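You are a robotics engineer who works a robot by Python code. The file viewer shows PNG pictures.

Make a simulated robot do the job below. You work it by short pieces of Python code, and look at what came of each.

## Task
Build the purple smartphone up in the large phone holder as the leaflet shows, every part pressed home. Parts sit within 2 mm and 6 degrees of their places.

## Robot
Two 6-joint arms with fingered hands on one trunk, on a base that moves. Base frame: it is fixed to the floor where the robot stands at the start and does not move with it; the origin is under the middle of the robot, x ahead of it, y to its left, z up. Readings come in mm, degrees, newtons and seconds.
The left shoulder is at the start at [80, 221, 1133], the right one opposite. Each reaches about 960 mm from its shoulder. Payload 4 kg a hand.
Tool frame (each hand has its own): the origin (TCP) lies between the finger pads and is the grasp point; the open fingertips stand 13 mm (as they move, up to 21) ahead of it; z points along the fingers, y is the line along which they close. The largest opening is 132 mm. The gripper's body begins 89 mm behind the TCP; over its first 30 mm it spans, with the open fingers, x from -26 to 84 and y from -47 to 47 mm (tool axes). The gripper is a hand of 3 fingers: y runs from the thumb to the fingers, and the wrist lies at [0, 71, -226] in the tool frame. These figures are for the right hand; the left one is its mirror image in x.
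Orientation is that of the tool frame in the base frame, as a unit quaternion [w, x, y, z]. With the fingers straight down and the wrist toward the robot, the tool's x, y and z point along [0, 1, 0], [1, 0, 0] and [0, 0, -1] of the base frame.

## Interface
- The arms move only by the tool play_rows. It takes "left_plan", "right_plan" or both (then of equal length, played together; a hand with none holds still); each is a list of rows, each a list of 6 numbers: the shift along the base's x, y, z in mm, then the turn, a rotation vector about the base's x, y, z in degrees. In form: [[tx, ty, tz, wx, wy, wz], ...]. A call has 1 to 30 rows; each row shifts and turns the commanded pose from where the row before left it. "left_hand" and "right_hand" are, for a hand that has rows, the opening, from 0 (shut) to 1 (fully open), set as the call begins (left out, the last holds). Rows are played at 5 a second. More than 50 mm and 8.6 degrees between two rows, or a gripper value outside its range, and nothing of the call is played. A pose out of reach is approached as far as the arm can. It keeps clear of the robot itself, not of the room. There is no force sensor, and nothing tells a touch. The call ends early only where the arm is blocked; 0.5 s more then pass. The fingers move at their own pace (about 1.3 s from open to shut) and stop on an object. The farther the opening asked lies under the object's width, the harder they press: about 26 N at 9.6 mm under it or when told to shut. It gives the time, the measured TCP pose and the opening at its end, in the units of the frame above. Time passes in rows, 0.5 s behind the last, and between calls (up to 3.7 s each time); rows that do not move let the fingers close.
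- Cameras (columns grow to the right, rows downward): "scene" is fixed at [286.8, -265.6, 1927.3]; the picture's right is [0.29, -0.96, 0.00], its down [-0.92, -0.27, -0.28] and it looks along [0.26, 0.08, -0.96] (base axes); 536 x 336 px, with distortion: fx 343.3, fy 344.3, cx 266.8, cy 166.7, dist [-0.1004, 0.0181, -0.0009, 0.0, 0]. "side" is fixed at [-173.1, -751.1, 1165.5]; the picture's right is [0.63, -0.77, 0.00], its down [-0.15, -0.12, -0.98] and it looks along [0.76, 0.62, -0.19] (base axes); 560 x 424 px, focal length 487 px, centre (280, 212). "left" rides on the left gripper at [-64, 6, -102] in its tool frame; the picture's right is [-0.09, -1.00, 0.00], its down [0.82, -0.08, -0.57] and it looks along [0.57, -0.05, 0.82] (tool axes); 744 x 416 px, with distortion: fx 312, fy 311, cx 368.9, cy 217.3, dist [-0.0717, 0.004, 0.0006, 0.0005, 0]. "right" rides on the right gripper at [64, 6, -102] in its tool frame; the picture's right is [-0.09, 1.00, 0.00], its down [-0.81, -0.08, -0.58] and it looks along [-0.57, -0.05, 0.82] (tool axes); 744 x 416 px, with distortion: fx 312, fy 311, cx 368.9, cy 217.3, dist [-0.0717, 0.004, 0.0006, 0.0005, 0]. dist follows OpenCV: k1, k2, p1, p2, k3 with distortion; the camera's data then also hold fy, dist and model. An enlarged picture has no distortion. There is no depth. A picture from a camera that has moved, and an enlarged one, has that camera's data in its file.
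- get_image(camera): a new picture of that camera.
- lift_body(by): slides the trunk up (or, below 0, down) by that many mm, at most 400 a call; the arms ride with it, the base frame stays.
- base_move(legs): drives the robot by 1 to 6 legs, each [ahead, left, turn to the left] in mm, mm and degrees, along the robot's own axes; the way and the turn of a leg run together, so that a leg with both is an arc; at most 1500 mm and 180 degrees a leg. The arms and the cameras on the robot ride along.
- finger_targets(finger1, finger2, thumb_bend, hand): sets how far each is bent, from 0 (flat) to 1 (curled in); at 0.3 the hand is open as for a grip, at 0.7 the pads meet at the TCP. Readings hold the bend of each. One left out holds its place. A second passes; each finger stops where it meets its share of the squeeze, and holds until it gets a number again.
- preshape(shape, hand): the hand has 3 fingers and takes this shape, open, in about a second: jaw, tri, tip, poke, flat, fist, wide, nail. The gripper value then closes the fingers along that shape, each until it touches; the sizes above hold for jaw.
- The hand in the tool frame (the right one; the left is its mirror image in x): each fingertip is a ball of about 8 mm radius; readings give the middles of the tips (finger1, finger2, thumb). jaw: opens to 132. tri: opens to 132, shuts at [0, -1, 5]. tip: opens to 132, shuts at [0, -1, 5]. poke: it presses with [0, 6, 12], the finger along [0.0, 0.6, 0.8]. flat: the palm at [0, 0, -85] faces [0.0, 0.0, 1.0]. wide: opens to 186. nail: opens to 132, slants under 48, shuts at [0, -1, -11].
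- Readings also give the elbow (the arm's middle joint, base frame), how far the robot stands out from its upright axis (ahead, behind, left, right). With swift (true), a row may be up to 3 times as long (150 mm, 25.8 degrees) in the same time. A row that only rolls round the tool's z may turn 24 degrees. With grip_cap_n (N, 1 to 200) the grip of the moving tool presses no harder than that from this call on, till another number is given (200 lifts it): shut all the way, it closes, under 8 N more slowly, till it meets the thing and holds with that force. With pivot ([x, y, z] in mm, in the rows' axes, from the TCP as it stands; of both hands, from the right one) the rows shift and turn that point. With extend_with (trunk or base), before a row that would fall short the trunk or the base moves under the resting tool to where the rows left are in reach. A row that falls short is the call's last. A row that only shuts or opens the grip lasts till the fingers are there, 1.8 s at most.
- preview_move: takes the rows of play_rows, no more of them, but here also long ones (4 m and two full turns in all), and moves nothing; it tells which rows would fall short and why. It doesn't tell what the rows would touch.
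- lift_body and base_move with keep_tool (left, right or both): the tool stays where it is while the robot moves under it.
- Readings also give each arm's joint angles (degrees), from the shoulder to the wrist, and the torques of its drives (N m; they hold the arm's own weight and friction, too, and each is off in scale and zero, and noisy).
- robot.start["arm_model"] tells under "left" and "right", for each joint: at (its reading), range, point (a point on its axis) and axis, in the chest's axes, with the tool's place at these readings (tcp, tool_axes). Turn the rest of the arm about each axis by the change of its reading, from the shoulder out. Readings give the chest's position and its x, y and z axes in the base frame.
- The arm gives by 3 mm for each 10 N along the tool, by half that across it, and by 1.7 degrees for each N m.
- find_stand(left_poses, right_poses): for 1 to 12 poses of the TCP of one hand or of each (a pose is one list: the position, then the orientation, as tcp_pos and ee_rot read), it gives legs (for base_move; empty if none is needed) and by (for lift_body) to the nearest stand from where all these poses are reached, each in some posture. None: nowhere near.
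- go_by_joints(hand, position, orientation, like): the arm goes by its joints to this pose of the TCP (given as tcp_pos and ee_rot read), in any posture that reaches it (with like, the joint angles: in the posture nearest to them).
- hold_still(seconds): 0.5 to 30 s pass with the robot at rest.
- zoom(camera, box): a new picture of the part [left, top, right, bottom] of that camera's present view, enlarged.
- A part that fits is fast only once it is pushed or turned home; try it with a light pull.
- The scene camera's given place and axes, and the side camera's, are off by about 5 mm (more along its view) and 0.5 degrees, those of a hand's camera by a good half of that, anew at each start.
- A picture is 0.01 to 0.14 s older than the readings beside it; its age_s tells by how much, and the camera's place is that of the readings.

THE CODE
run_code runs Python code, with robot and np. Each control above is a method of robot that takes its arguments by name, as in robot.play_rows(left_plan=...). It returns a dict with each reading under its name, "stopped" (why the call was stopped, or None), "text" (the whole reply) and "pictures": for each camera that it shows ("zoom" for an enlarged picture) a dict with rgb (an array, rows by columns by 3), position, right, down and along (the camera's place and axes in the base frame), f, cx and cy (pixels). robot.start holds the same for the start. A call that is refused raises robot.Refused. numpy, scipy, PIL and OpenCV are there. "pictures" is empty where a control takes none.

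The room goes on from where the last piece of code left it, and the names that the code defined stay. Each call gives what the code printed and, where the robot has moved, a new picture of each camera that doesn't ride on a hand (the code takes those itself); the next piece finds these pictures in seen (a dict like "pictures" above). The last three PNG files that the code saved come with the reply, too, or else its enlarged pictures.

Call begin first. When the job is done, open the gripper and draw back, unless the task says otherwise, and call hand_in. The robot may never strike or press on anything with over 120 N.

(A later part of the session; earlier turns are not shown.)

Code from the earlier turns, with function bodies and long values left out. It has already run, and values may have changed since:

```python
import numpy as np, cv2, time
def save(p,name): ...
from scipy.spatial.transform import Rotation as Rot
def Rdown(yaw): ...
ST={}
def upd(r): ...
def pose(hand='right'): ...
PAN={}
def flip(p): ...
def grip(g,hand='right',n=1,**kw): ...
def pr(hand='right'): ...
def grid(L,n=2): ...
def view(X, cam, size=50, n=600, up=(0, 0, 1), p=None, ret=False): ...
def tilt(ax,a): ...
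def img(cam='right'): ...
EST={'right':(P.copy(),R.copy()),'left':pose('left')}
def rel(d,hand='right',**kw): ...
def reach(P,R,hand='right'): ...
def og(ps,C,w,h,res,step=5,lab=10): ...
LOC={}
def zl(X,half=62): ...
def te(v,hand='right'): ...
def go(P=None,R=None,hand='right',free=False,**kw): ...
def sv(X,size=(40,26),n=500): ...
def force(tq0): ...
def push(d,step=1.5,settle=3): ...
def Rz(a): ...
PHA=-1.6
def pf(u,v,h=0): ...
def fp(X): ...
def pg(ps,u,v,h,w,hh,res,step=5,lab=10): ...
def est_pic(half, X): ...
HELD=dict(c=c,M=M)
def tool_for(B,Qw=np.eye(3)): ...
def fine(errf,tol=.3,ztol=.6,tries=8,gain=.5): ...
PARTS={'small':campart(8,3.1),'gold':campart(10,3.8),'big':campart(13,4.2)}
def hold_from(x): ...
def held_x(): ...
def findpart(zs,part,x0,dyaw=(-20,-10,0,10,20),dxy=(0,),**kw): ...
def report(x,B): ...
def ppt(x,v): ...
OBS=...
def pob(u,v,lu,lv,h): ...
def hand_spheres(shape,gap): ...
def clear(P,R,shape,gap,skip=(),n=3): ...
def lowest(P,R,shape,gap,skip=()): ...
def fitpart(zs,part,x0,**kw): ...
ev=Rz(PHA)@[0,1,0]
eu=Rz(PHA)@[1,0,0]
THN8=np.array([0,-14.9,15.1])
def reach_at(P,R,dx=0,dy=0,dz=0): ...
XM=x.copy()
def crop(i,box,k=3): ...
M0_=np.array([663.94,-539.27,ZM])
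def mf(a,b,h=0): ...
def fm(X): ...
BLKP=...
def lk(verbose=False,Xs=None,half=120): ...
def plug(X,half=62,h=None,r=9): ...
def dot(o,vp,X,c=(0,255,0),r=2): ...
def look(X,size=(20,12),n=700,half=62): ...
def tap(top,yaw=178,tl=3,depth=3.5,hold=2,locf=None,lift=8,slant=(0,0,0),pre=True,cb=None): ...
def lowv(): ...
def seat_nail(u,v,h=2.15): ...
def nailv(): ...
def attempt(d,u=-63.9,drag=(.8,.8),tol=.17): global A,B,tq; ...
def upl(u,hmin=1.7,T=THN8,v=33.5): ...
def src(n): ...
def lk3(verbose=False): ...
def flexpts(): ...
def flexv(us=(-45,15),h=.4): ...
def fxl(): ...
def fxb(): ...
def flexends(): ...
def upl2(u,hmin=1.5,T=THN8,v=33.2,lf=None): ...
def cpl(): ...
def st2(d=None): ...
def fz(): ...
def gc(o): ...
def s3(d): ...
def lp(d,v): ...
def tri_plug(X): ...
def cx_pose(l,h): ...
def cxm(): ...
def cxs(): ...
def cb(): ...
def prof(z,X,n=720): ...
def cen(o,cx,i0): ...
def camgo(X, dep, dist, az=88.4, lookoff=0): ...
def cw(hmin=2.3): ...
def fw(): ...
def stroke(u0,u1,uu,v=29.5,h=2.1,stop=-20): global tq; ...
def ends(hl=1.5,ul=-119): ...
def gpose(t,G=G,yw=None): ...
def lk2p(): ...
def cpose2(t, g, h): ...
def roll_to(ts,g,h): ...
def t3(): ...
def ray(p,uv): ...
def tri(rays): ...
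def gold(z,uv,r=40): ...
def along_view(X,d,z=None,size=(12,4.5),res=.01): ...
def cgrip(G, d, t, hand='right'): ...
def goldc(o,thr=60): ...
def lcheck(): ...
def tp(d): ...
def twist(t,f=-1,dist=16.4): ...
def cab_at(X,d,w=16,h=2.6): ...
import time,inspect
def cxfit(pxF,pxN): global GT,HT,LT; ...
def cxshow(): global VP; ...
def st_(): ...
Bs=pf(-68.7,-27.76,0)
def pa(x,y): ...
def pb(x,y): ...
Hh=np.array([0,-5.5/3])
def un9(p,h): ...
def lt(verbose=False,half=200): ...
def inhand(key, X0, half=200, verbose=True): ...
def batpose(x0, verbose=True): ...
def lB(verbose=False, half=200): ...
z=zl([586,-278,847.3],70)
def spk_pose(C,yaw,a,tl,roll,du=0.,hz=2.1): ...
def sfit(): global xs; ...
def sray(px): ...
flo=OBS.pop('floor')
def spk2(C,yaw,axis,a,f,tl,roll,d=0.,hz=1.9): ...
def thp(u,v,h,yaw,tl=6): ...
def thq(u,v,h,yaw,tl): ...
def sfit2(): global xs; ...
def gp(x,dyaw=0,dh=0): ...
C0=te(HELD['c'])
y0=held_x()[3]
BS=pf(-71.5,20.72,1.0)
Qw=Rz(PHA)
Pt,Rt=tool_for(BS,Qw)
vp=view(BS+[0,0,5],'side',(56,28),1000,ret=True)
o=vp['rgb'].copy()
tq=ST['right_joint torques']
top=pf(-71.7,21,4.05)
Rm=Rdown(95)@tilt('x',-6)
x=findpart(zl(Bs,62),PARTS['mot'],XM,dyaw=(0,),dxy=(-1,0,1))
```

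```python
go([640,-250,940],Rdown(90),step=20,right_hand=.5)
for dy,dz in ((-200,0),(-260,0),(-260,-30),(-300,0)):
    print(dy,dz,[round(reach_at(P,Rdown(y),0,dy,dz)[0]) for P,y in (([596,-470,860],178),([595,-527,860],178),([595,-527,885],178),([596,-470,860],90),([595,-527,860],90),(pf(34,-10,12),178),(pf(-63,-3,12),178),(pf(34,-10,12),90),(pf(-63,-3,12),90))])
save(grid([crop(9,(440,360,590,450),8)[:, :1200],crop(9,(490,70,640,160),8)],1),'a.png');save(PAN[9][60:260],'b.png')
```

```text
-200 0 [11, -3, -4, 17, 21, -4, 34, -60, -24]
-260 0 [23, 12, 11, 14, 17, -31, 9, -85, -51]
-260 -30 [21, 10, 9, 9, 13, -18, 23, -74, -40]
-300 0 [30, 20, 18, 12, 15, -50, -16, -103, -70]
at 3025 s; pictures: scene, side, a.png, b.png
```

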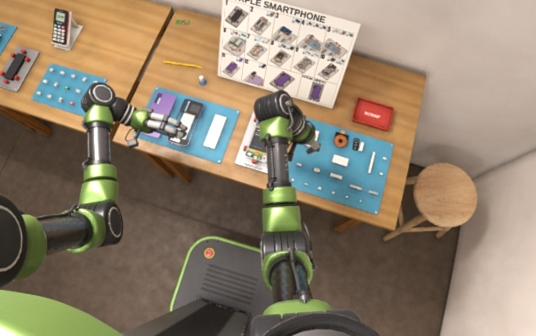

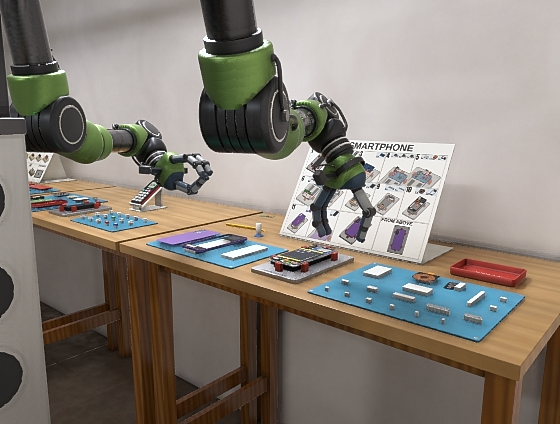

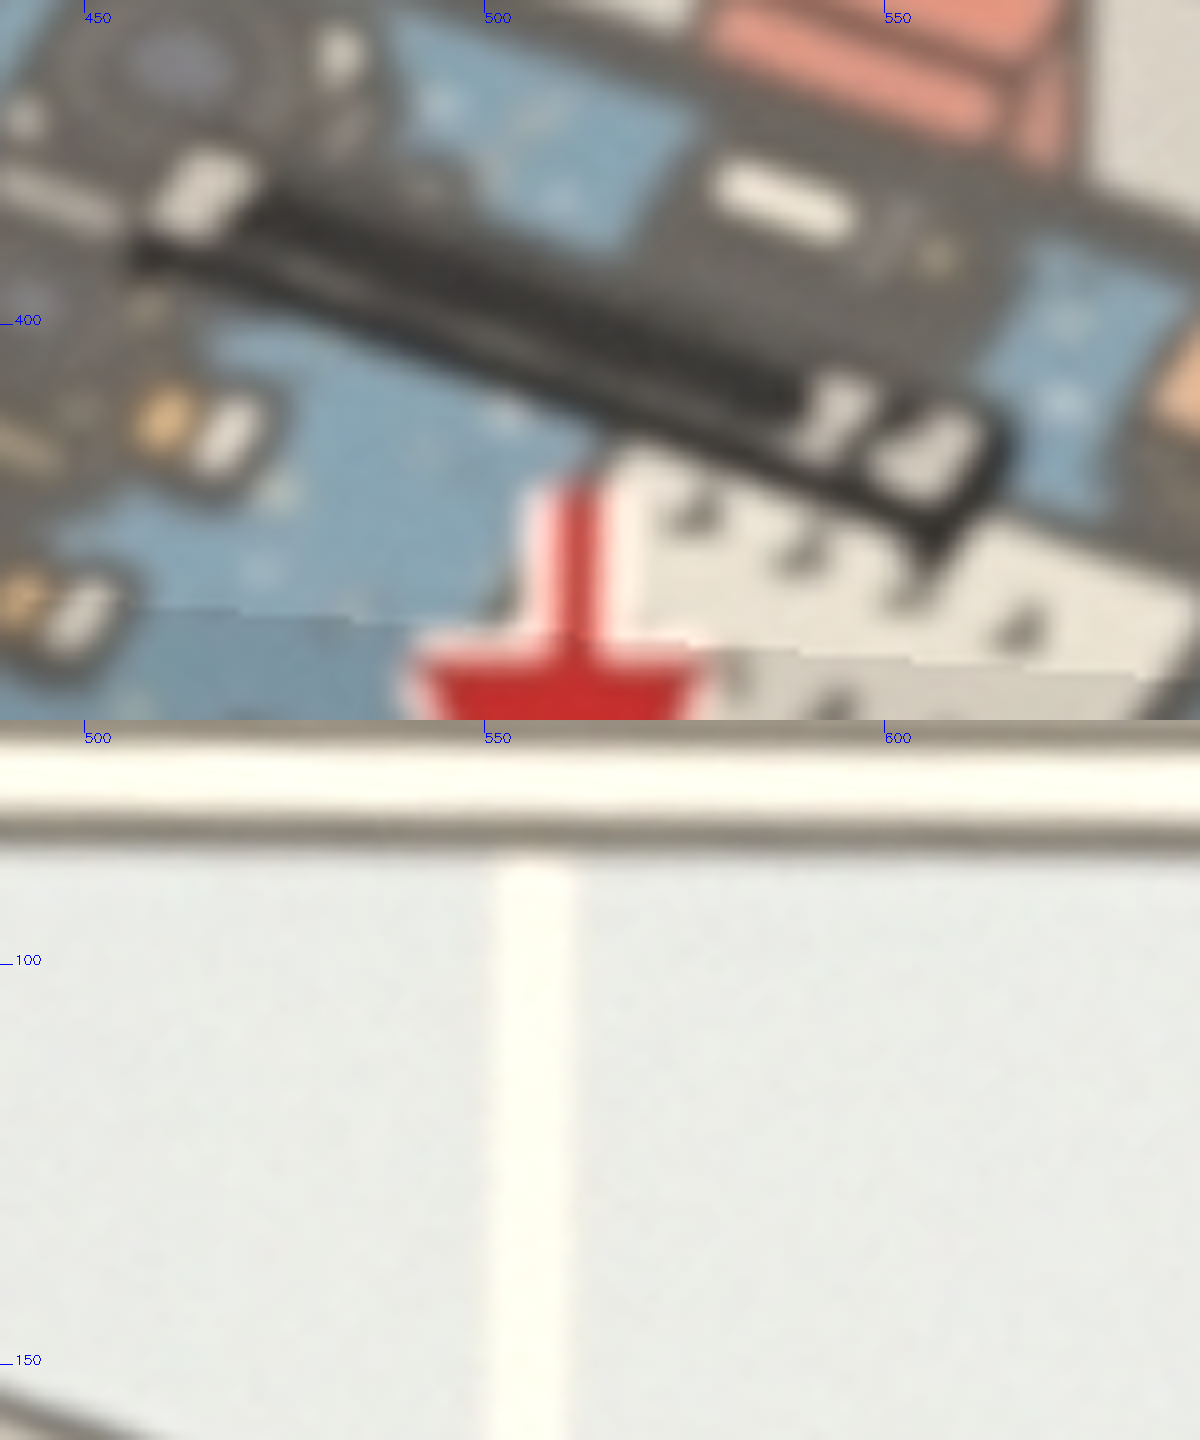

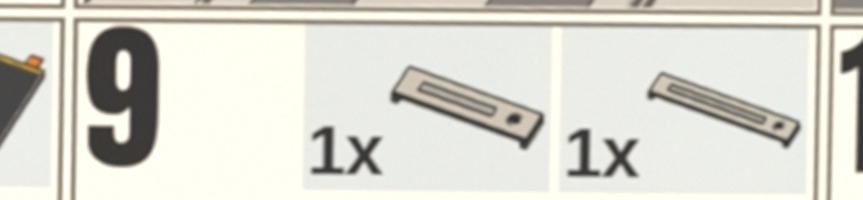

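```python
print([round(reach(P,Rdown(y))[0]) for P,y in (([596,-470,860],90),([595,-527,860],90),([610,-498,885],90),([596,-470,850],105),([595,-527,850],105),([595,-527,850],130))])
go([612,-498,888],Rdown(90),step=25,right_hand=.75);p=img()
try: lk(True,[mf(8,15,5),mf(50,15,5)])
except Exception as e: print(e)
z=est_pic(200,[596,-498,853]);save(og([z],[596,-498,855],110,40,.08,2,10),'a.png');save(sv([596,-498,851],(100,36),1400),'b.png');save(flip(LOC['p']),'c.png');print(np.array(BLKP['boxes']).round(1)[:,:6] if isinstance(BLKP,dict) else '',M0_,fm([596.5,-470,852.3]),fm([595,-527,852.3]))
```

```text
[34, 39, 33, 45, 50, 31]
loc_edges [-0.2  -1.25 -0.94 -0.    0.   -0.01] (75, 190, 0.129)
Traceback (most recent call last):
  File "code529", line 5, in <module>
    z=est_pic(200,[596,-498,853]);save(og([z],[596,-498,855],110,40,.08,2,10),'a.png');save(sv([596,-498,851],(100,36),1400),'b.png');save(flip(LOC['p']),'c.png');print(np.array(BLKP['boxes']).round(1)[:,:6] if isinstance(BLKP,dict) else '',M0_,fm([596.5,-470,852.3]),fm([595,-527,852.3]))
                                                                                                                                                                         ~~~~~~~~~~~~~~~~~~~~~~~~~~~~~^^^
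numpy._core._exceptions._UFuncNoLoopError: ufunc 'multiply' did not contain a loop with signature matching types (dtype('<U32'), dtype('float64')) -> None
at 3028 s; pictures: scene, side, a.png, b.png, c.png
```

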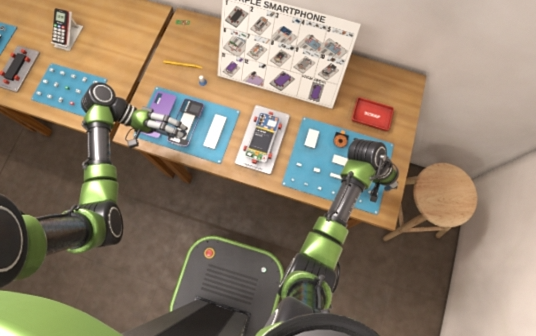

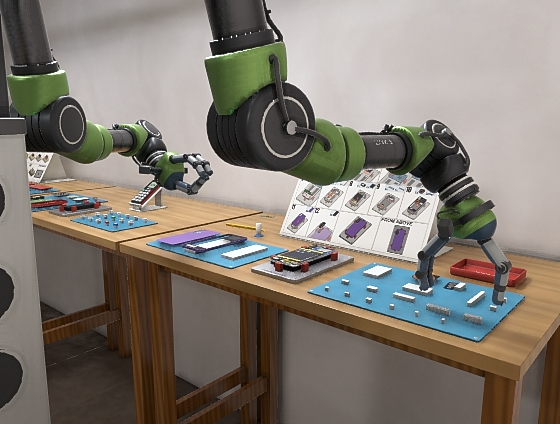

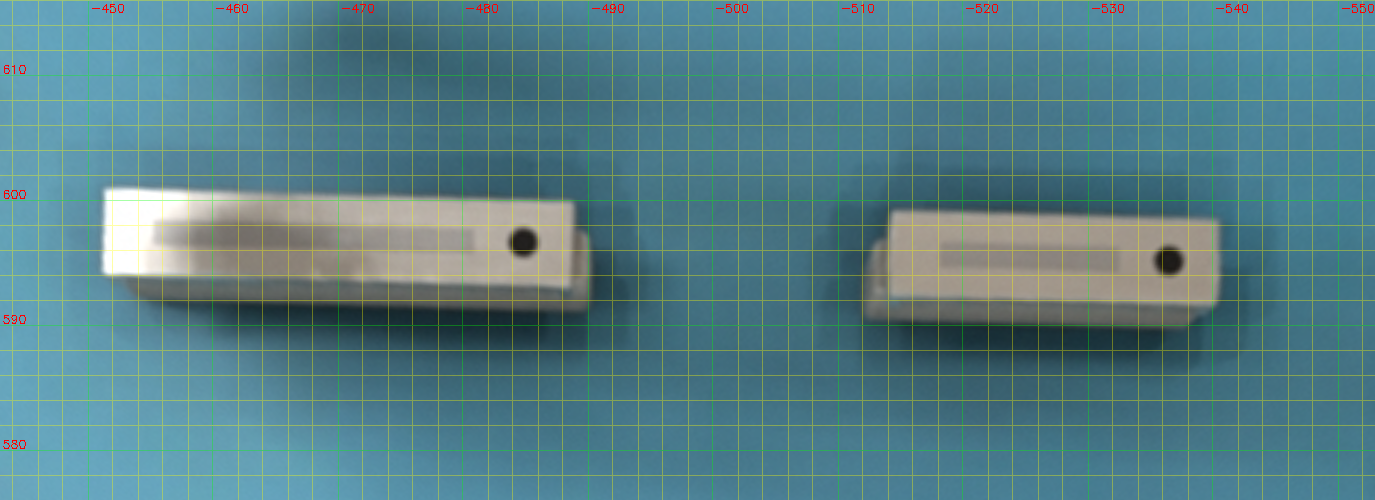

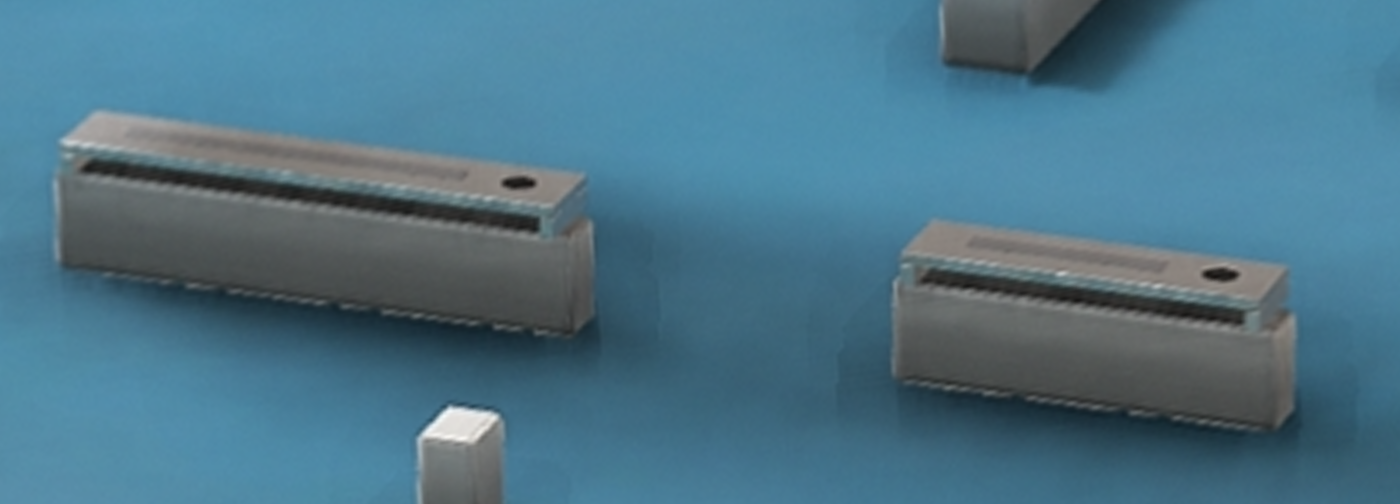

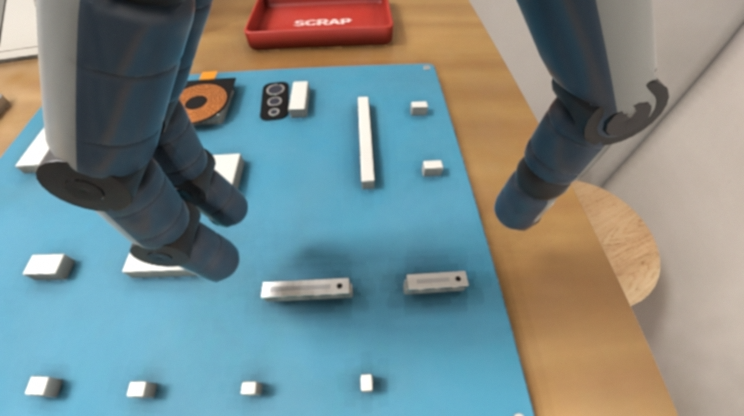

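```python
def cr(i,x0,y0,w=130,h=64,k=10): return cv2.resize(PAN[i][y0:y0+h,x0:x0+w],None,fx=k,fy=k,interpolation=cv2.INTER_CUBIC)
save(np.vstack([cr(9,445,370),cr(9,305,560)]),'a.png');save(np.vstack([cr(10,470,465),cr(10,335,650)]),'b.png')
save(grid([look([596.5,-486,854],(16,12),600),view([596.5,-486,854.5],'side',(16,12),600)]),'c.png')
```

```text
at 3028 s; pictures: a.png, b.png, c.png
```

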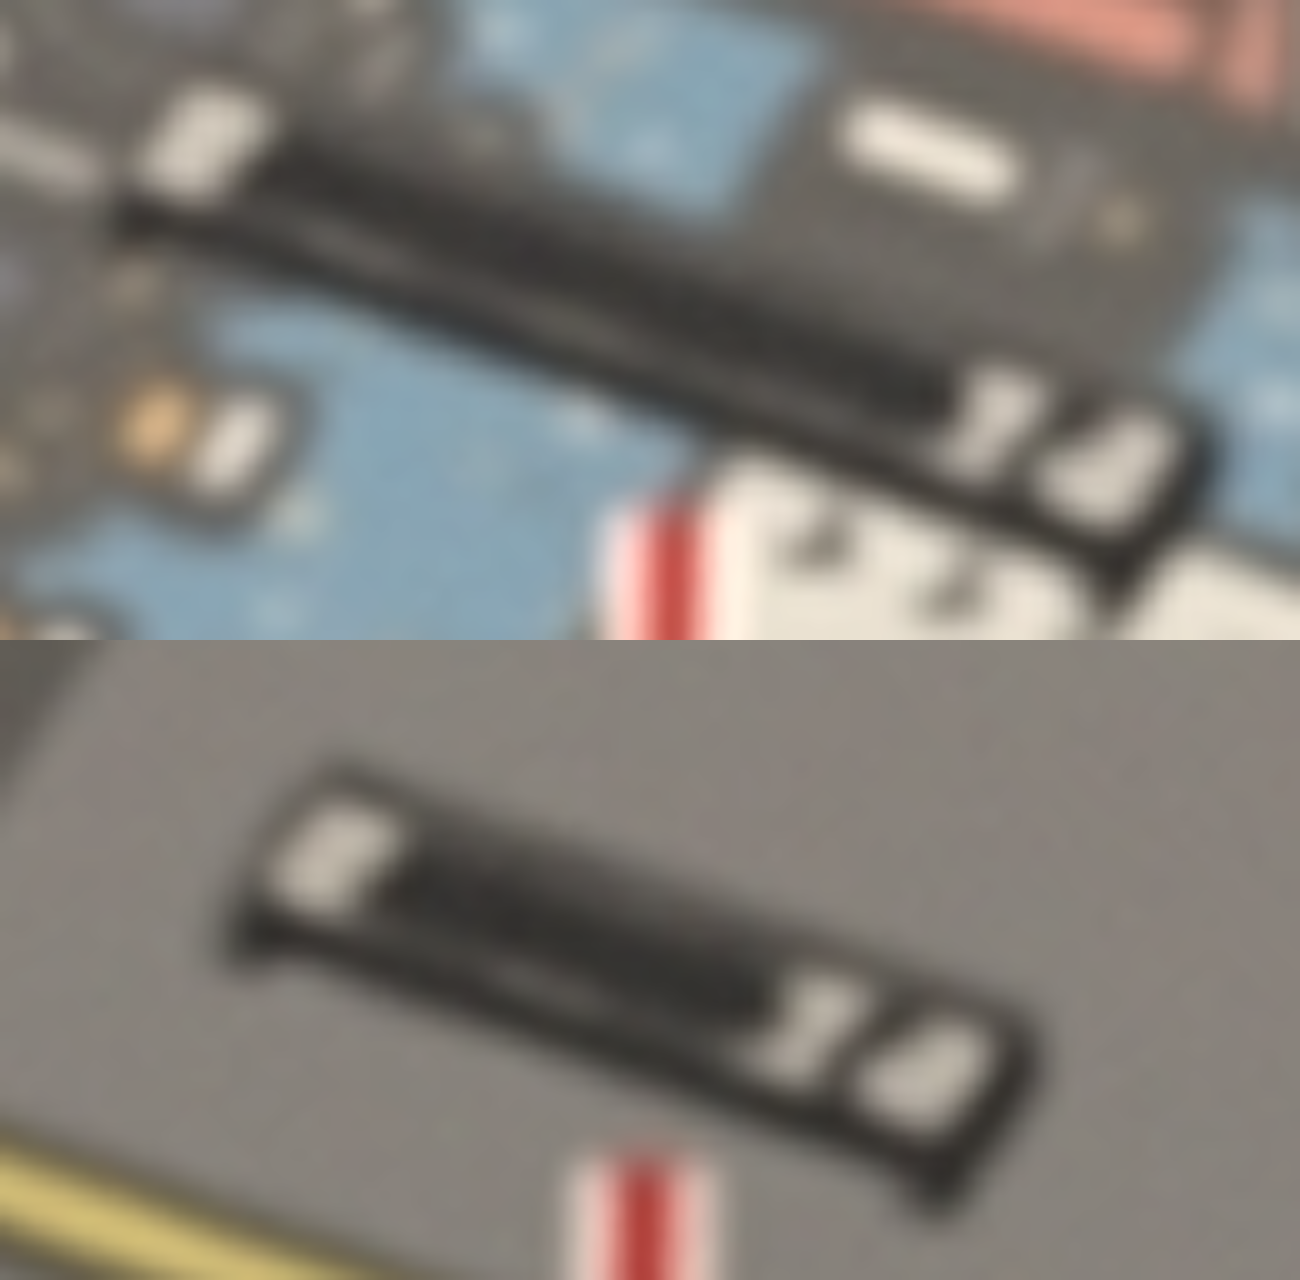

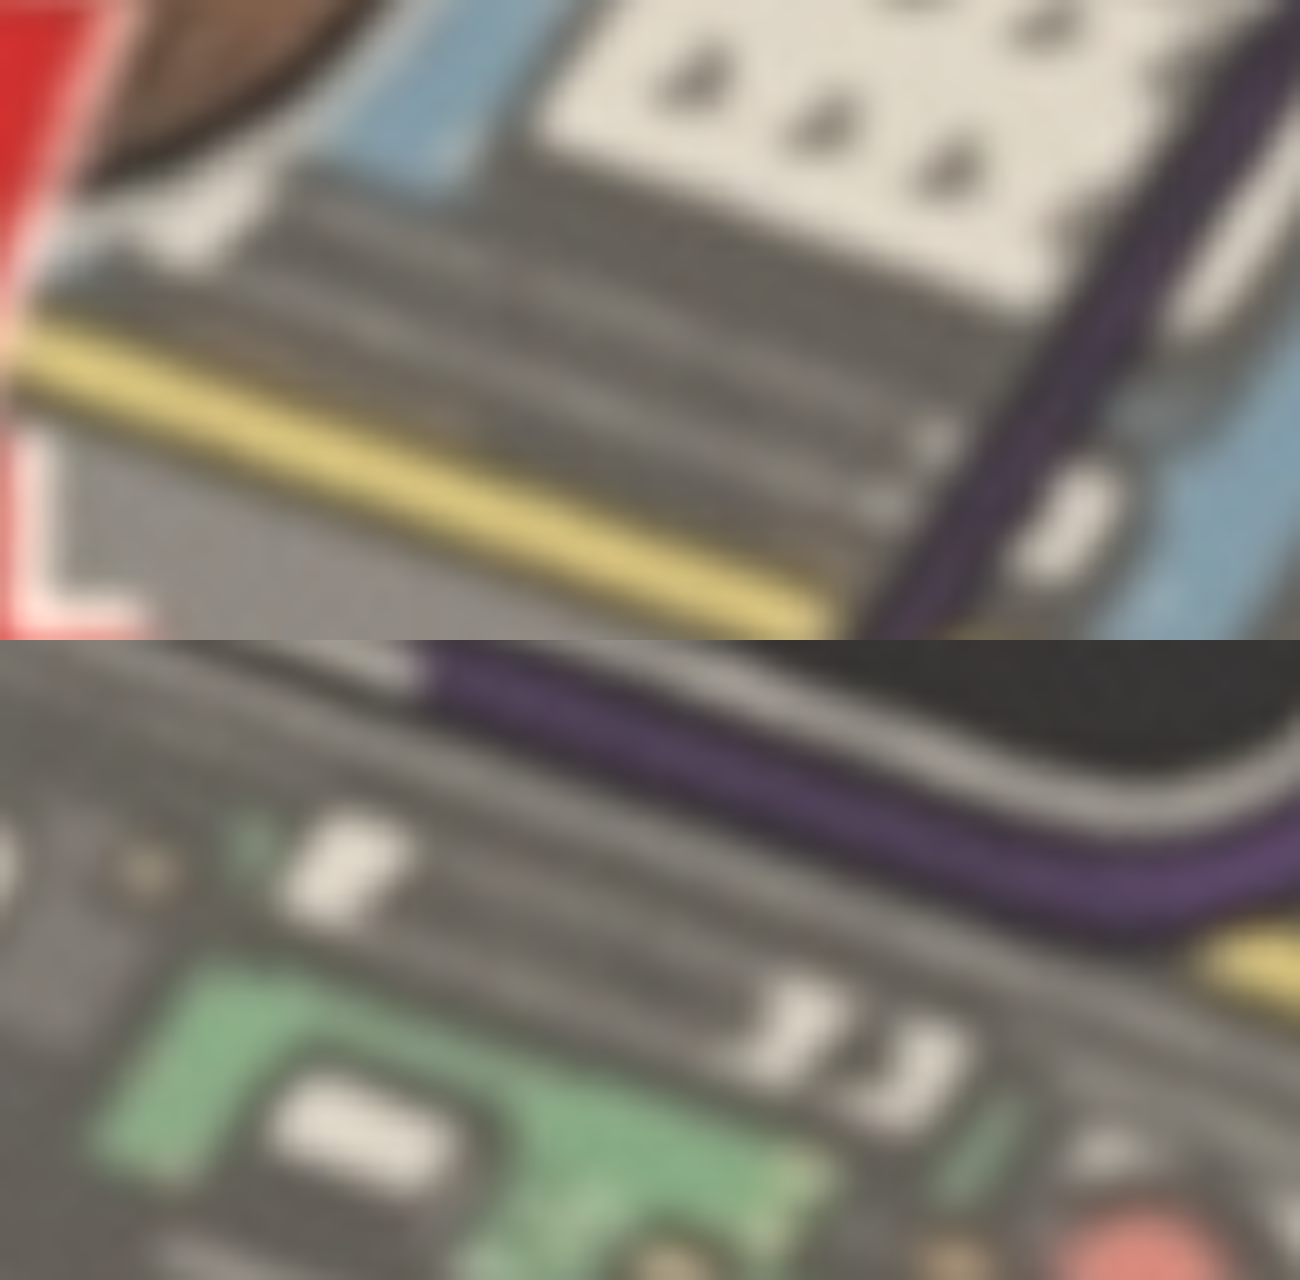

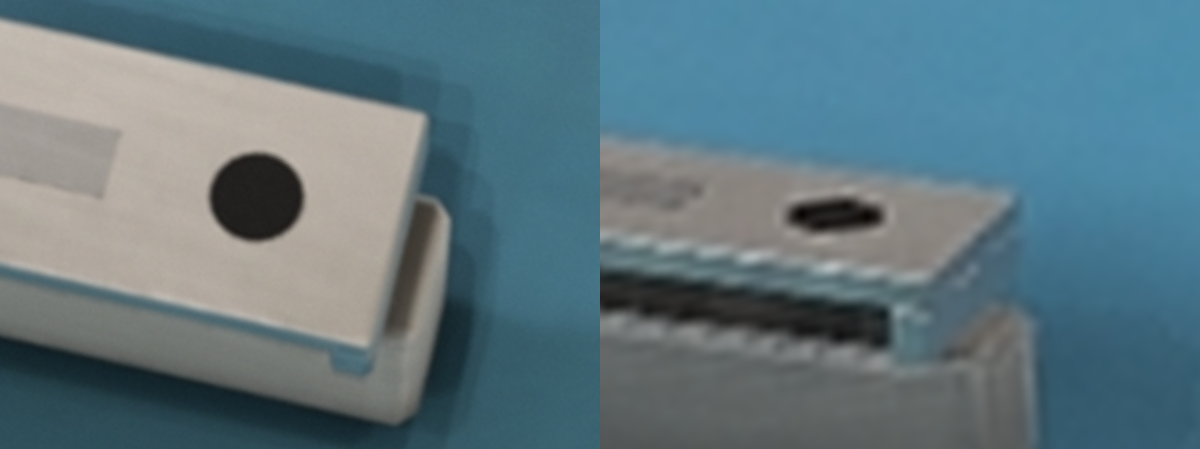

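```python
def pc(x,y): return np.array([260+(x-2.5)/6,620+(y-2.5)/6])
def p10(x0,y0,x,y): return np.array([x0+(x-4.5)/10,y0+(y-4.5)/10])
LM=[(pc(1137,562),(-68.75,-27.76,2.85)),(pc(667,476),(-76.2,0,4.2)),(pc(852,559),(-75,-12.05,2.1)),(pc(360,305),(-71.27,22.1,4.05)),(pc(537,318),(-67.77,12.3,4.05))]+[(p10(470,465,*a),(49.13,v,2.65)) for a,v in (((697,80),-6.23),((822,124),-11.23),((949,171),-16.23))]
H10=Hh*.949;A_=np.array([[1,X[0],X[1]] for p,X in LM]);b_=np.array([p-H10*X[2] for p,X in LM]);C10=np.linalg.lstsq(A_,b_,rcond=None)[0];print(C10*3,(A_@C10-b_).round(1).tolist())
def un10(p,h): return np.linalg.solve(C10[1:].T,p-H10*h-C10[0])
sl,sh=un10(p10(335,650,345,230),3.1),un10(p10(335,650,860,415),3.1);print('short left patch',sl,'hole',sh,'right patch',un10(p10(335,650,915,437),3.1))
print('long left patch',un10(p10(470,465,200,212),3.1),'right end patch',un10(p10(470,465,1068,522),3.1))
a=un9(p10(305,560,335,218),0);b=un9(p10(305,560,868,405),0);c=un9(p10(445,370,205,142),0);d=un9(p10(445,370,1052,440),0)
print('hover: short',b-a,'long',d-c,'long hole',sh+d-b,'long left',sl+c-a)
print('arrow tips',un9(pa(857,515),2.05),un9(pb(703,770),2.05))
```

```text
[[1389.64 1690.99]
 [   3.67   -5.64]
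 [  -7.59   -2.76]] [[0.2, 0.2], [-0.9, 0.6], [0.3, -0.7], [0.4, -0.2], [0.0, 0.1], [-0.1, -0.1], [0.1, 0.1], [0.0, -0.0]]
short left patch [-63.89   6.29] hole [-63.8  -14.01] right patch [-63.89 -16.23]
long left patch [35.32  6.68] right end patch [ 35.55 -27.5 ]
hover: short [  0.18 -19.82] long [  0.26 -31.52] long hole [ 35.4  -25.35] long left [35.23  6.65]
arrow tips [-72.33  -9.09] [ 26.74 -14.65]
at 3028 s; pictures: none, as the robot has not moved
```

```python
BL=pf(35.35,-10.1,1);BSh=pf(-63.85,-4.7,1)
def corner(shape,gap,f):
    S,nm=hand_spheres(shape,gap);nm=np.array(nm);T=S[nm=='thn'];F=S[nm==('f1n' if f>0 else 'f2n')]
    T=T[T[:,1]>T[:,1].max()-.1];F=F[F[:,1]<F[:,1].min()+.1];return T[np.argmax(T[:,0]*f),:3],F[np.argmin(F[:,0]*f),:3]
def epose(C,yaw,L,shape,f,roll,hz=1.15,du=0.,extra=0.):
    # the inner corners of the thumb's and one finger's nail on the two ends of a bar of length L along the part's v
    gs=np.arange(0,47,.25);ds=[np.linalg.norm(np.subtract(*corner(shape,g,f))) for g in gs];g=gs[np.argmin(abs(np.array(ds)-L-2))];T,F=corner(shape,g,f)
    d=(F-T)/np.linalg.norm(F-T);z=np.array([0,0,1.])-d*d[2];z/=np.linalg.norm(z);Mt=np.c_[np.cross(d,z),d,z]
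    ax=Rz(yaw+extra)@[0,1,0.];Mw=np.c_[np.cross(ax,[0,0,-1.]),ax,[0,0,-1.]];R=Rot.from_rotvec(-ax*roll*f,degrees=True).as_matrix()@Mw@Mt.T
    return np.array(C)+Rz(yaw)@[du,0,hz]-R@((T+F)/2),R,g
sk=('brL','brS','gb','board','floor','floor_n','floor_c','chasis_corner')
for nm_,B_,L in (('long',BL,37.5),('short',BSh,26.3)):
  for shape in ('jaw','nail'):
    for f in (-1,1):
      for roll in (2,8):
        P,R,g=epose(B_,PHA,L,shape,f,roll);print(nm_,shape,f,roll,g,round(reach(P+[0,0,10],R)[0]),lowest(P,R,shape,g,sk),lowest(P,R,shape,g+4.5,sk))
```

```text
long jaw -1 2 22.25 19 (3.25, (0.1, 'bat', 'thn')) (3.0, (0.2, 'bat', 'f1n'))
long jaw -1 8 22.25 -1 (2.5, (0.1, 'bat', 'thn')) (2.0, (-0.0, 'small', 'f2n'))
long jaw 1 2 22.25 11 (3.75, (0.1, 'bat', 'f1n')) (3.75, (0.1, 'bat', 'f1n'))
long jaw 1 8 22.25 19 (4.5, (0.1, 'bat', 'f1n')) (4.5, (0.2, 'bat', 'f1n'))
long nail -1 2 28.75 4 (3.25, (0.1, 'bat', 'thn')) (4.0, (-0.0, 'small', 'f2n'))
long nail -1 8 28.75 -10 (3.25, (0.2, 'small', 'f2')) (4.75, (0.2, 'small', 'f2n'))
long nail 1 2 28.75 -5 (3.75, (0.1, 'bat', 'f1n')) (3.75, (-0.0, 'bat', 'f1n'))
long nail 1 8 28.75 12 (4.5, (0.1, 'bat', 'f1n')) (4.5, (0.0, 'bat', 'f1n'))
short jaw -1 2 11.0 10 (3.75, (0.1, 'bat', 'f2n')) (3.75, (0.1, 'bat', 'f2n'))
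short jaw -1 8 11.0 9 (4.5, (0.1, 'bat', 'f2n')) (4.5, (0.2, 'bat', 'f2n'))
short jaw 1 2 11.0 4 (3.25, (0.1, 'bat', 'thn')) (3.25, (0.1, 'bat', 'thn'))
short jaw 1 8 11.0 6 (4.0, (0.2, 'spk', 'f1n')) (3.75, (-0.0, 'spk', 'f1n'))
short nail -1 2 17.5 12 (3.75, (-0.0, 'bat', 'f2n')) (4.0, (0.1, 'bat', 'f2n'))
short nail -1 8 17.5 11 (4.5, (0.0, 'bat', 'f2n')) (4.75, (0.2, 'bat', 'f2n'))
short nail 1 2 17.5 6 (3.25, (-0.0, 'spk', 'f1n')) (3.5, (0.2, 'spk', 'f1n'))
short nail 1 8 17.5 7 (4.0, (0.1, 'spk', 'f1n')) (4.0, (-0.0, 'spk', 'f1n'))
at 3028 s; pictures: none, as the robot has not moved
```

```python
def tilted(P,R,B_,t):
    Q=Rot.from_rotvec(eu*t,degrees=True).as_matrix();return B_+Q@(P-B_),Q@R
for nm_,B_,L,opts in (('long',BL,37.5,((-1,0,2),(-1,6.5,0),(-1,4,1),(1,-6.5,0),(1,0,2))),('short',BSh,26.3,((1,-9,0),(1,-5,-1),(1,0,-2),(-1,9,0)))):
  for f,ex_,du in opts:
    for roll in (2,6):
      out=[]
      for t in ((0,3) if nm_=='long' else (0,6)):
        P,R,g=epose(B_,PHA,L,'jaw',f,roll,1.3,du,ex_);P,R=tilted(P,R,B_,t);l=lowest(P,R,'jaw',g+4,sk);l0=lowest(P,R,'jaw',g,sk);l=max(l,l0);out.append((t,l[0],l[1][1:]))
      print(nm_,f,ex_,du,roll,round(reach(P+[0,0,10],R)[0]),out)
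print(OBS['small'],fp(np.r_[OBS['small'][:2],866]),fp(np.r_[OBS['small_c'][:2],866]),fp(np.r_[OBS['shield'][:2],866]),fp(np.r_[OBS['mot_c'][:2],866]))
```

```text
long -1 0 2 2 23 [(0, 2.75, ('bat', 'f1n')), (3, 1.75, ('bat', 'f1n'))]
long -1 0 2 6 13 [(0, 1.5, ('bat', 'f1n')), (3, 0.75, ('bat', 'f1n'))]
long -1 6.5 0 2 25 [(0, 2.75, ('bat', 'f1n')), (3, 2.0, ('bat', 'f1n'))]
long -1 6.5 0 6 19 [(0, 1.75, ('small', 'f2n')), (3, 0.75, ('bat', 'f1n'))]
long -1 4 1 2 24 [(0, 2.75, ('bat', 'f1n')), (3, 1.75, ('bat', 'f1n'))]
long -1 4 1 6 17 [(0, 1.75, ('small', 'f2n')), (3, 0.75, ('bat', 'f1n'))]
long 1 -6.5 0 2 13 [(0, 0.0, ('small', 'f1')), (3, 0.0, ('bat', 'f1n'))]
long 1 -6.5 0 6 17 [(0, 0.0, ('bat', 'f1')), (3, 0.0, ('bat', 'f1'))]
long 1 0 2 2 16 [(0, 0.0, ('bat', 'f1')), (3, 0.0, ('shield', 'th'))]
long 1 0 2 6 20 [(0, 0.25, ('bat', 'f1')), (3, 0.0, ('bat', 'f1'))]
short 1 -9 0 2 3 [(0, 3.0, ('spk', 'f1n')), (6, 1.75, ('bat', 'f2n'))]
short 1 -9 0 6 4 [(0, 3.5, ('spk', 'f1n')), (6, 1.75, ('spk', 'f1n'))]
short 1 -5 -1 2 4 [(0, 3.0, ('spk', 'f1n')), (6, 1.75, ('bat', 'f2n'))]
short 1 -5 -1 6 5 [(0, 3.5, ('spk', 'f1n')), (6, 1.75, ('spk', 'f1n'))]
short 1 0 -2 2 6 [(0, 3.0, ('spk', 'f1n')), (6, 1.5, ('bat', 'f2n'))]
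short 1 0 -2 6 7 [(0, 3.5, ('spk', 'f1n')), (6, 2.0, ('bat', 'thn'))]
short -1 9 0 2 17 [(0, 2.75, ('spk', 'f2n')), (6, 3.0, ('mot', 'thn'))]
short -1 9 0 6 16 [(0, 2.75, ('spk', 'f2n')), (6, 2.75, ('mot', 'thn'))]
(np.float64(714.4789850769209), np.float64(-113.55518961217031), 8, 8, -1.6, np.float64(871.7)) [41.05 23.1  -0.2 ] [41.05 15.1  -0.2 ] [ 53.16 -14.69  -0.2 ] [-70.5 -17.5  -0.2]
at 3028 s; pictures: none, as the robot has not moved
```

```python
print([[round(float(v),1) if not isinstance(v,str) else v for v in b] for b in BLKP['boxes']],M0_)
go([596,-470,878],Rdown(80),step=8,right_hand=.3);save(flip(img()),'c.png')
def lk4(verbose=False): return lk(verbose,[[557.3,-449,850],[617,-410,850],[557,-492.5,850]],90)
def lk5(verbose=False): return lk(verbose,[[680,-420,850],[690,-520,850],[615,-410,850]],120)
for f in (lk4,lk5,lk5):
    try: f(True);print(EST['right'][0],pose()[0])
    except Exception as e: print(e)
z=zl([596.8,-470,854.4],100);save(og([z],[597,-470,854.4],48,16,.035,1,5),'a.png')
```

```text
[[-0.0, -0.0, 5.7, 11.2, 0.1, 7.8, 1.2, 'fnlr'], [54.2, -0.0, 5.7, 11.2, 0.1, 7.8, 1.2, 'fnlr'], [27.2, 37.7, 74.3, 6.9, 0.1, 7.8, 1.2, 'fnlr']] [ 663.94 -539.27  844.3 ]
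loc_edges [0. 0. 0. 0. 0. 0.] (0, 190, 9)
[ 596. -470.  878.] [ 598.  -469.1  878.4]
loc_edges [ 1.23 -0.2   0.27 -0.01  0.    0.02] (111, 190, 0.031)
[ 597.23 -470.18  878.27] [ 598.  -469.1  878.4]
loc_edges [ 0.06 -0.03 -0.03  0.    0.    0.02] (112, 190, 0.033)
[ 597.29 -470.19  878.23] [ 598.  -469.1  878.4]
at 3030 s; pictures: scene, side, c.png, a.png
```

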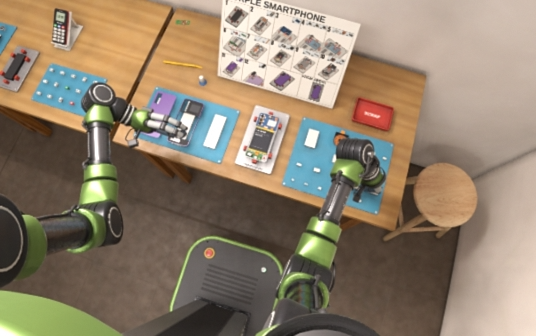

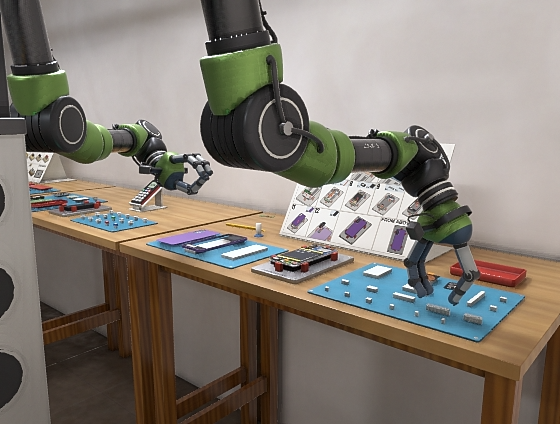

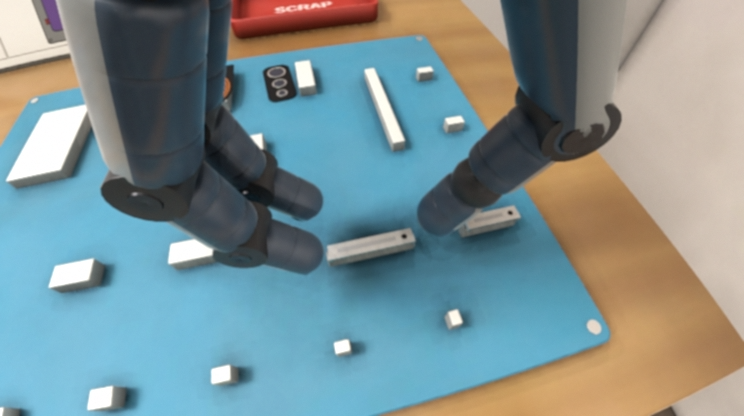

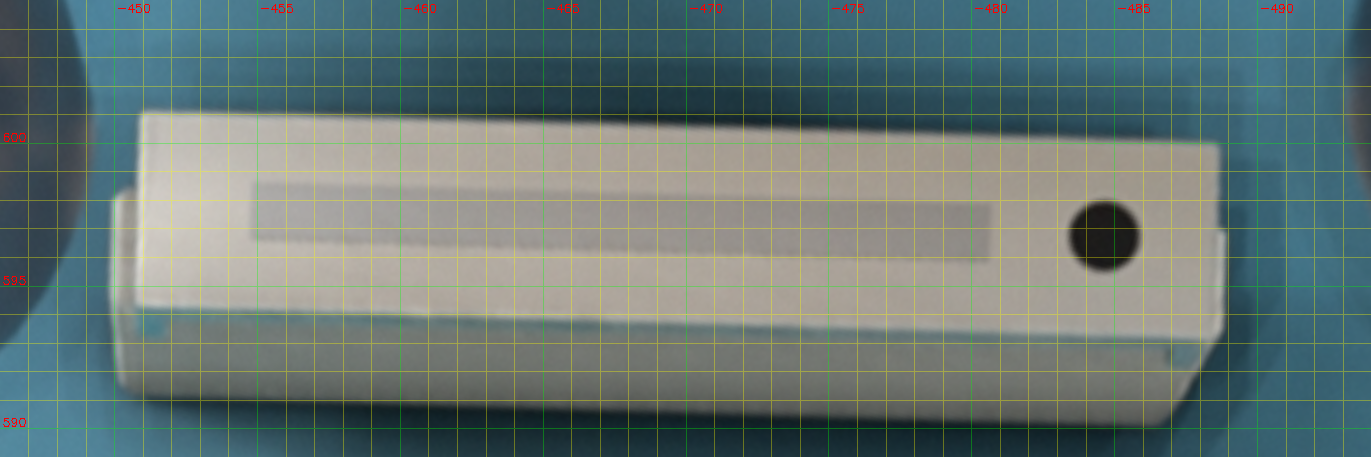

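```python
PARTS['brL']=dict(h=2.1,boxes=[(0,0,6.95,37.85,2.1,2.1,.5,'flr'),(0,2.05,2.0,25.85,2.12,2.12,.3,'fnlr')],circles=[(0,-14.92,1.22,2.12)])
xs=findpart(z,PARTS['brL'],[597.05,-469.7,852.25,-1.7],dyaw=(0,),mask=False)
def lk5(verbose=False): return lk(verbose,[[690,-520,850]],130)
def gp(x,dh=0): return epose(x[:3]+[0,0,dh],x[3],37.85,'jaw',1,2,1.35,1.,-3.5)
Pp,Rp,g0=gp(xs);print(g0,clear(Pp,Rp,'jaw',g0+4,skip=('brL',)));grip((g0+4)/132,grip_cap_n=3);pr()
go(Pp+[0,0,8],Rp,step=3);lk5(True);xs=findpart(zl(xs[:3],90),PARTS['brL'],xs,dyaw=(0,),dxy=(-.7,0,.7));Pp,Rp,g0=gp(xs)
fine(lambda:(lk5() and Pp+[0,0,2.0]-EST['right'][0]),tol=.35,ztol=.3,gain=.75,tries=6);pr()
xs=findpart(zl(xs[:3],90),PARTS['brL'],xs,dyaw=(0,),dxy=(-.7,0,.7),name='a.png',size=56)
def nails(gap,shape='jaw'):
    S,nm=hand_spheres(shape,gap);P,R=EST['right'];return P+S[[i for i,k in enumerate(nm) if k.endswith('n')],:3]@R.T
vp=view(xs[:3]+[0,0,3],'side',(56,20),1400,ret=True);o=vp['rgb'].copy();dot(o,vp,nails(g0+4)+[0,0,1.2],(0,255,0));dot(o,vp,[ppt(xs,[a,b,2.1+1.2]) for a in (-3.5,3.5) for b in (-18.9,18.9)],(255,0,0));save(o,'b.png')
```

```text
fit [ 597.17 -469.72  852.25   -1.66    0.      0.  ] (113, 116, 0.022)
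22.5 [(13.3, 'brS', 'th'), (17.3, 'p_gb', 'f1'), (30.5, 'p_small', 'f1')]
[598.0, -469.2, 878.5] 26.1 jaw [0.62, 0.62, 0.63] [[12.2, 22.8, 6.1], [-12.4, 20.4, 4.6], [0.0, -21.8, 4.4]]
loc_edges [-0.42  0.74 -0.25  0.    0.    0.01] (108, 190, 0.034)
fit [ 596.99 -469.81  852.25   -1.63    0.     -0.  ] (109, 109, 0.026)
  e [ 0.2  -0.81 -5.71];  e [ 0.1   0.29 -1.95];  e [ 0.71 -0.61 -0.56];  e [0.32 0.62 0.25];  e [-0.44 -0.03 -0.33];  e [-0.09 -0.1   0.1 ]; ok
[602.4, -469.7, 871.8] 27.3 jaw [0.62, 0.62, 0.62] [[12.2, 22.8, 6.1], [-12.4, 20.4, 4.6], [0.0, -21.8, 4.4]]
fit [ 597.   -469.87  852.25   -1.64    0.      0.  ] (100, 102, 0.026)
at 3037 s; pictures: scene, side, a.png, b.png
```

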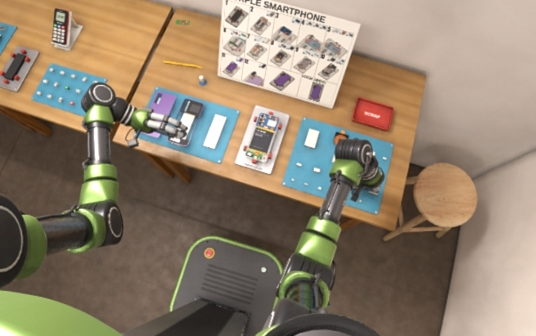

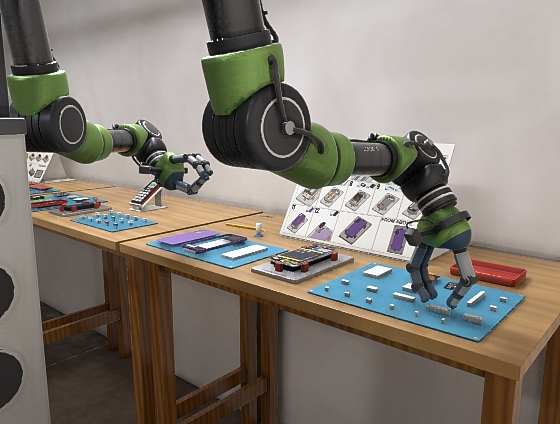

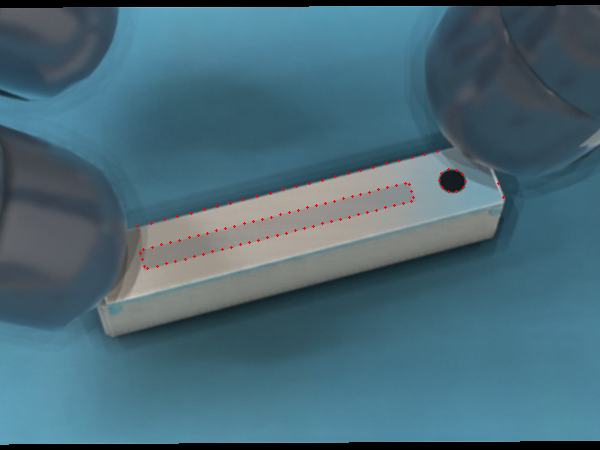

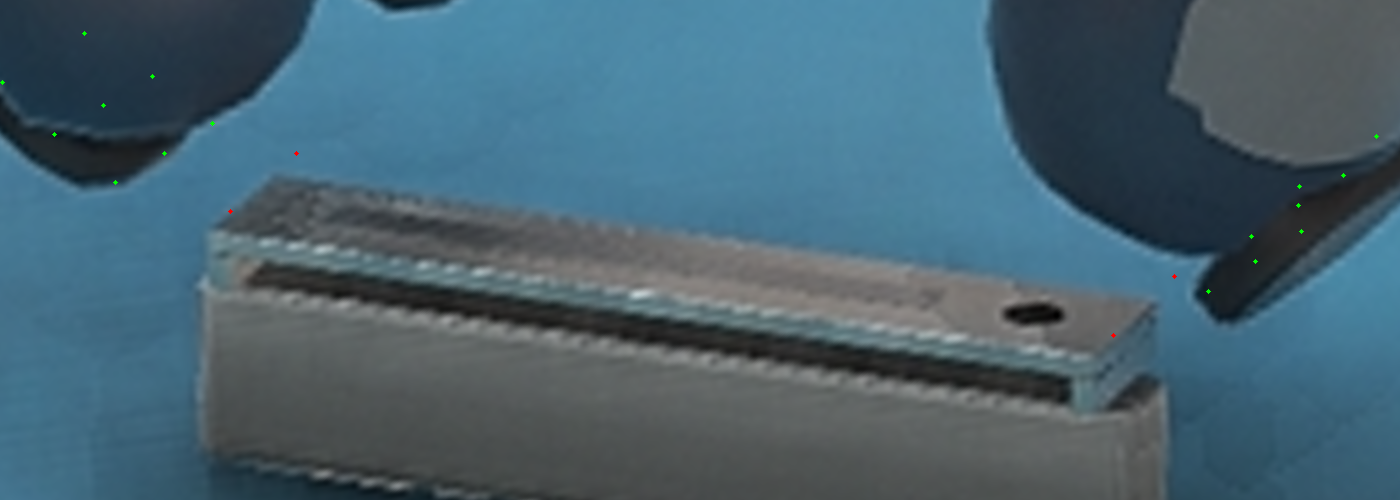

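```python
for nm_,B_,L,opts in (('long',BL,37.85,((-1,6.5,0),(-1,0,2),(1,-6.5,0),(1,-3.5,1),(1,0,2))),('short',BSh,26.3,((1,-9,0),(1,0,-2),(-1,9,0),(-1,0,-2)))):
  for f,ex_,du in opts:
    for roll in (2,6):
      out=[]
      for t in ((0,3,5) if nm_=='long' else (0,4,6)):
        P,R,g=epose(B_,PHA,L,'nail',f,roll,1.3,du,ex_);P,R=tilted(P,R,B_,t);l=lowest(P,R,'nail',g+4,sk);l0=lowest(P,R,'nail',g,sk);l=max(l,l0);out.append((t,l[0],*l[1][1:]))
      print(nm_,f,ex_,du,roll,round(reach(P+[0,0,10],R)[0]),out)
```

```text
long -1 6.5 0 2 22 [(0, 4.0, 'small', 'f2n'), (3, 2.25, 'small', 'f2n'), (5, 1.5, 'small', 'f2n')]
long -1 6.5 0 6 12 [(0, 4.25, 'small', 'f2n'), (3, 2.75, 'small', 'f2n'), (5, 1.75, 'small', 'f2n')]
long -1 0 2 2 15 [(0, 4.0, 'small', 'f2n'), (3, 2.5, 'small', 'f2n'), (5, 1.5, 'small', 'f2n')]
long -1 0 2 6 1 [(0, 4.25, 'small', 'f2n'), (3, 2.75, 'small', 'f2n'), (5, 1.75, 'small', 'f2n')]
long 1 -6.5 0 2 -2 [(0, 3.5, 'small', 'f1'), (3, 1.75, 'small', 'f1'), (5, 1.5, 'wallR', 'thn')]
long 1 -6.5 0 6 11 [(0, 3.5, 'small', 'f1'), (3, 2.0, 'small', 'f1'), (5, 1.5, 'wallR', 'thn')]
long 1 -3.5 1 2 -6 [(0, 3.5, 'small', 'f1n'), (3, 1.75, 'small', 'f1n'), (5, 1.5, 'wallR', 'thn')]
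long 1 -3.5 1 6 14 [(0, 3.5, 'small', 'f1n'), (3, 1.75, 'small', 'f1n'), (5, 1.5, 'wallR', 'thn')]
long 1 0 2 2 4 [(0, 3.5, 'small', 'f1n'), (3, 2.0, 'small', 'f1n'), (5, 1.5, 'wallR', 'thn')]
long 1 0 2 6 16 [(0, 3.5, 'small', 'f1n'), (3, 1.75, 'small', 'f1n'), (5, 1.5, 'wallR', 'thn')]
short 1 -9 0 2 4 [(0, 3.25, 'spk', 'f1n'), (4, 2.0, 'bat', 'f2n'), (6, 2.0, 'mot', 'thn')]
short 1 -9 0 6 5 [(0, 3.75, 'spk', 'f1n'), (4, 2.5, 'spk', 'f1n'), (6, 2.0, 'spk', 'f1n')]
short 1 0 -2 2 7 [(0, 3.25, 'spk', 'f1n'), (4, 2.0, 'spk', 'f1n'), (6, 2.0, 'mot', 'thn')]
short 1 0 -2 6 8 [(0, 3.75, 'spk', 'f1n'), (4, 2.5, 'spk', 'f1n'), (6, 2.0, 'spk', 'f1n')]
short -1 9 0 2 18 [(0, 3.0, 'spk', 'f2n'), (4, 2.25, 'mot', 'thn'), (6, 3.0, 'mot', 'thn')]
short -1 9 0 6 17 [(0, 3.0, 'spk', 'f2n'), (4, 1.75, 'mot', 'thn'), (6, 2.5, 'mot', 'thn')]
short -1 0 -2 2 14 [(0, 3.0, 'spk', 'f2n'), (4, 2.0, 'mot_c', 'thn'), (6, 2.5, 'mot_c', 'thn')]
short -1 0 -2 6 13 [(0, 3.0, 'spk', 'f2n'), (4, 1.75, 'mot_c', 'thn'), (6, 2.25, 'mot_c', 'thn')]
at 3037 s; pictures: none, as the robot has not moved
```

```python
rel([0,0,26],step=7,settle=0);upd(robot.preshape(shape='nail',hand='right'))
def gp(x,dh=0,t=0):
    P,R,g=epose(x[:3]+[0,0,dh],x[3],37.85,'nail',-1,2,1.3,.8,3.5);P,R=tilted(P,R,x[:3]+[0,0,dh+1.3],t);return P,R,g
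Pp,Rp,g0=gp(xs);print(g0,clear(Pp,Rp,'nail',g0+4.5,skip=('brL',)));grip((g0+4.5)/132,grip_cap_n=3);pr()
go(Pp+[0,0,10],Rp,step=4);lk5(True);xs=findpart(zl(xs[:3],90),PARTS['brL'],xs,dyaw=(0,),dxy=(-.7,0,.7));Pp,Rp,g0=gp(xs)
fine(lambda:(lk5() and Pp+[0,0,1.2]-EST['right'][0]),tol=.35,ztol=.3,gain=.75,tries=6);pr()
xs=findpart(zl(xs[:3],90),PARTS['brL'],xs,dyaw=(0,),dxy=(-.7,0,.7),name='a.png',size=56)
def sidev(L,g):
    vp=view(xs[:3]+[0,0,3],'side',(56,18),1400,ret=True);o=vp['rgb'].copy();bias=np.array([0,0,.3])-np.array(vp['right'])*.75;N=nails(g,'nail');dot(o,vp,N+bias,(0,255,0));dot(o,vp,[ppt(xs,[a,b,2.1])+bias for a in (-3.5,3.5) for b in (-L/2,L/2)],(255,0,0));return o
save(sidev(37.85,g0+4.5),'b.png')
```

```text
29.25 [(9.6, 'brS', 'th'), (9.8, 'p_gb', 'f2'), (11.2, 'p_small', 'f1')]
[603.5, -469.6, 895.9] 33.8 nail [0.64, 0.65, 0.48] [[11.5, 24.4, -10.9], [-12.8, 24.6, -10.6], [-0.7, -25.5, -11.7]]
loc_edges [ 1.78 -0.68 -1.45  0.01 -0.   -0.02] (84, 158, 0.048)
fit [ 595.9  -470.48  852.25   -1.43   -0.      0.  ] (58, 116, 0.019)
  e [-1.91 -0.47 -8.27];  e [ 0.02 -0.35 -2.77];  e [-0.11 -0.51 -0.9 ];  e [ 0.42 -0.11  0.08];  e [-0.44 -0.27 -0.4 ];  e [-0.29  0.04  0.09]; ok
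[590.4, -470.5, 854.6] 35.1 nail [0.64, 0.65, 0.48] [[11.5, 24.4, -10.9], [-11.1, 24.9, -11.4], [0.6, -27.1, -11.9]]
fit [ 597.   -469.85  852.25   -1.59    0.      0.  ] (115, 116, 0.044)
at 3049 s; pictures: scene, side, a.png, b.png
```

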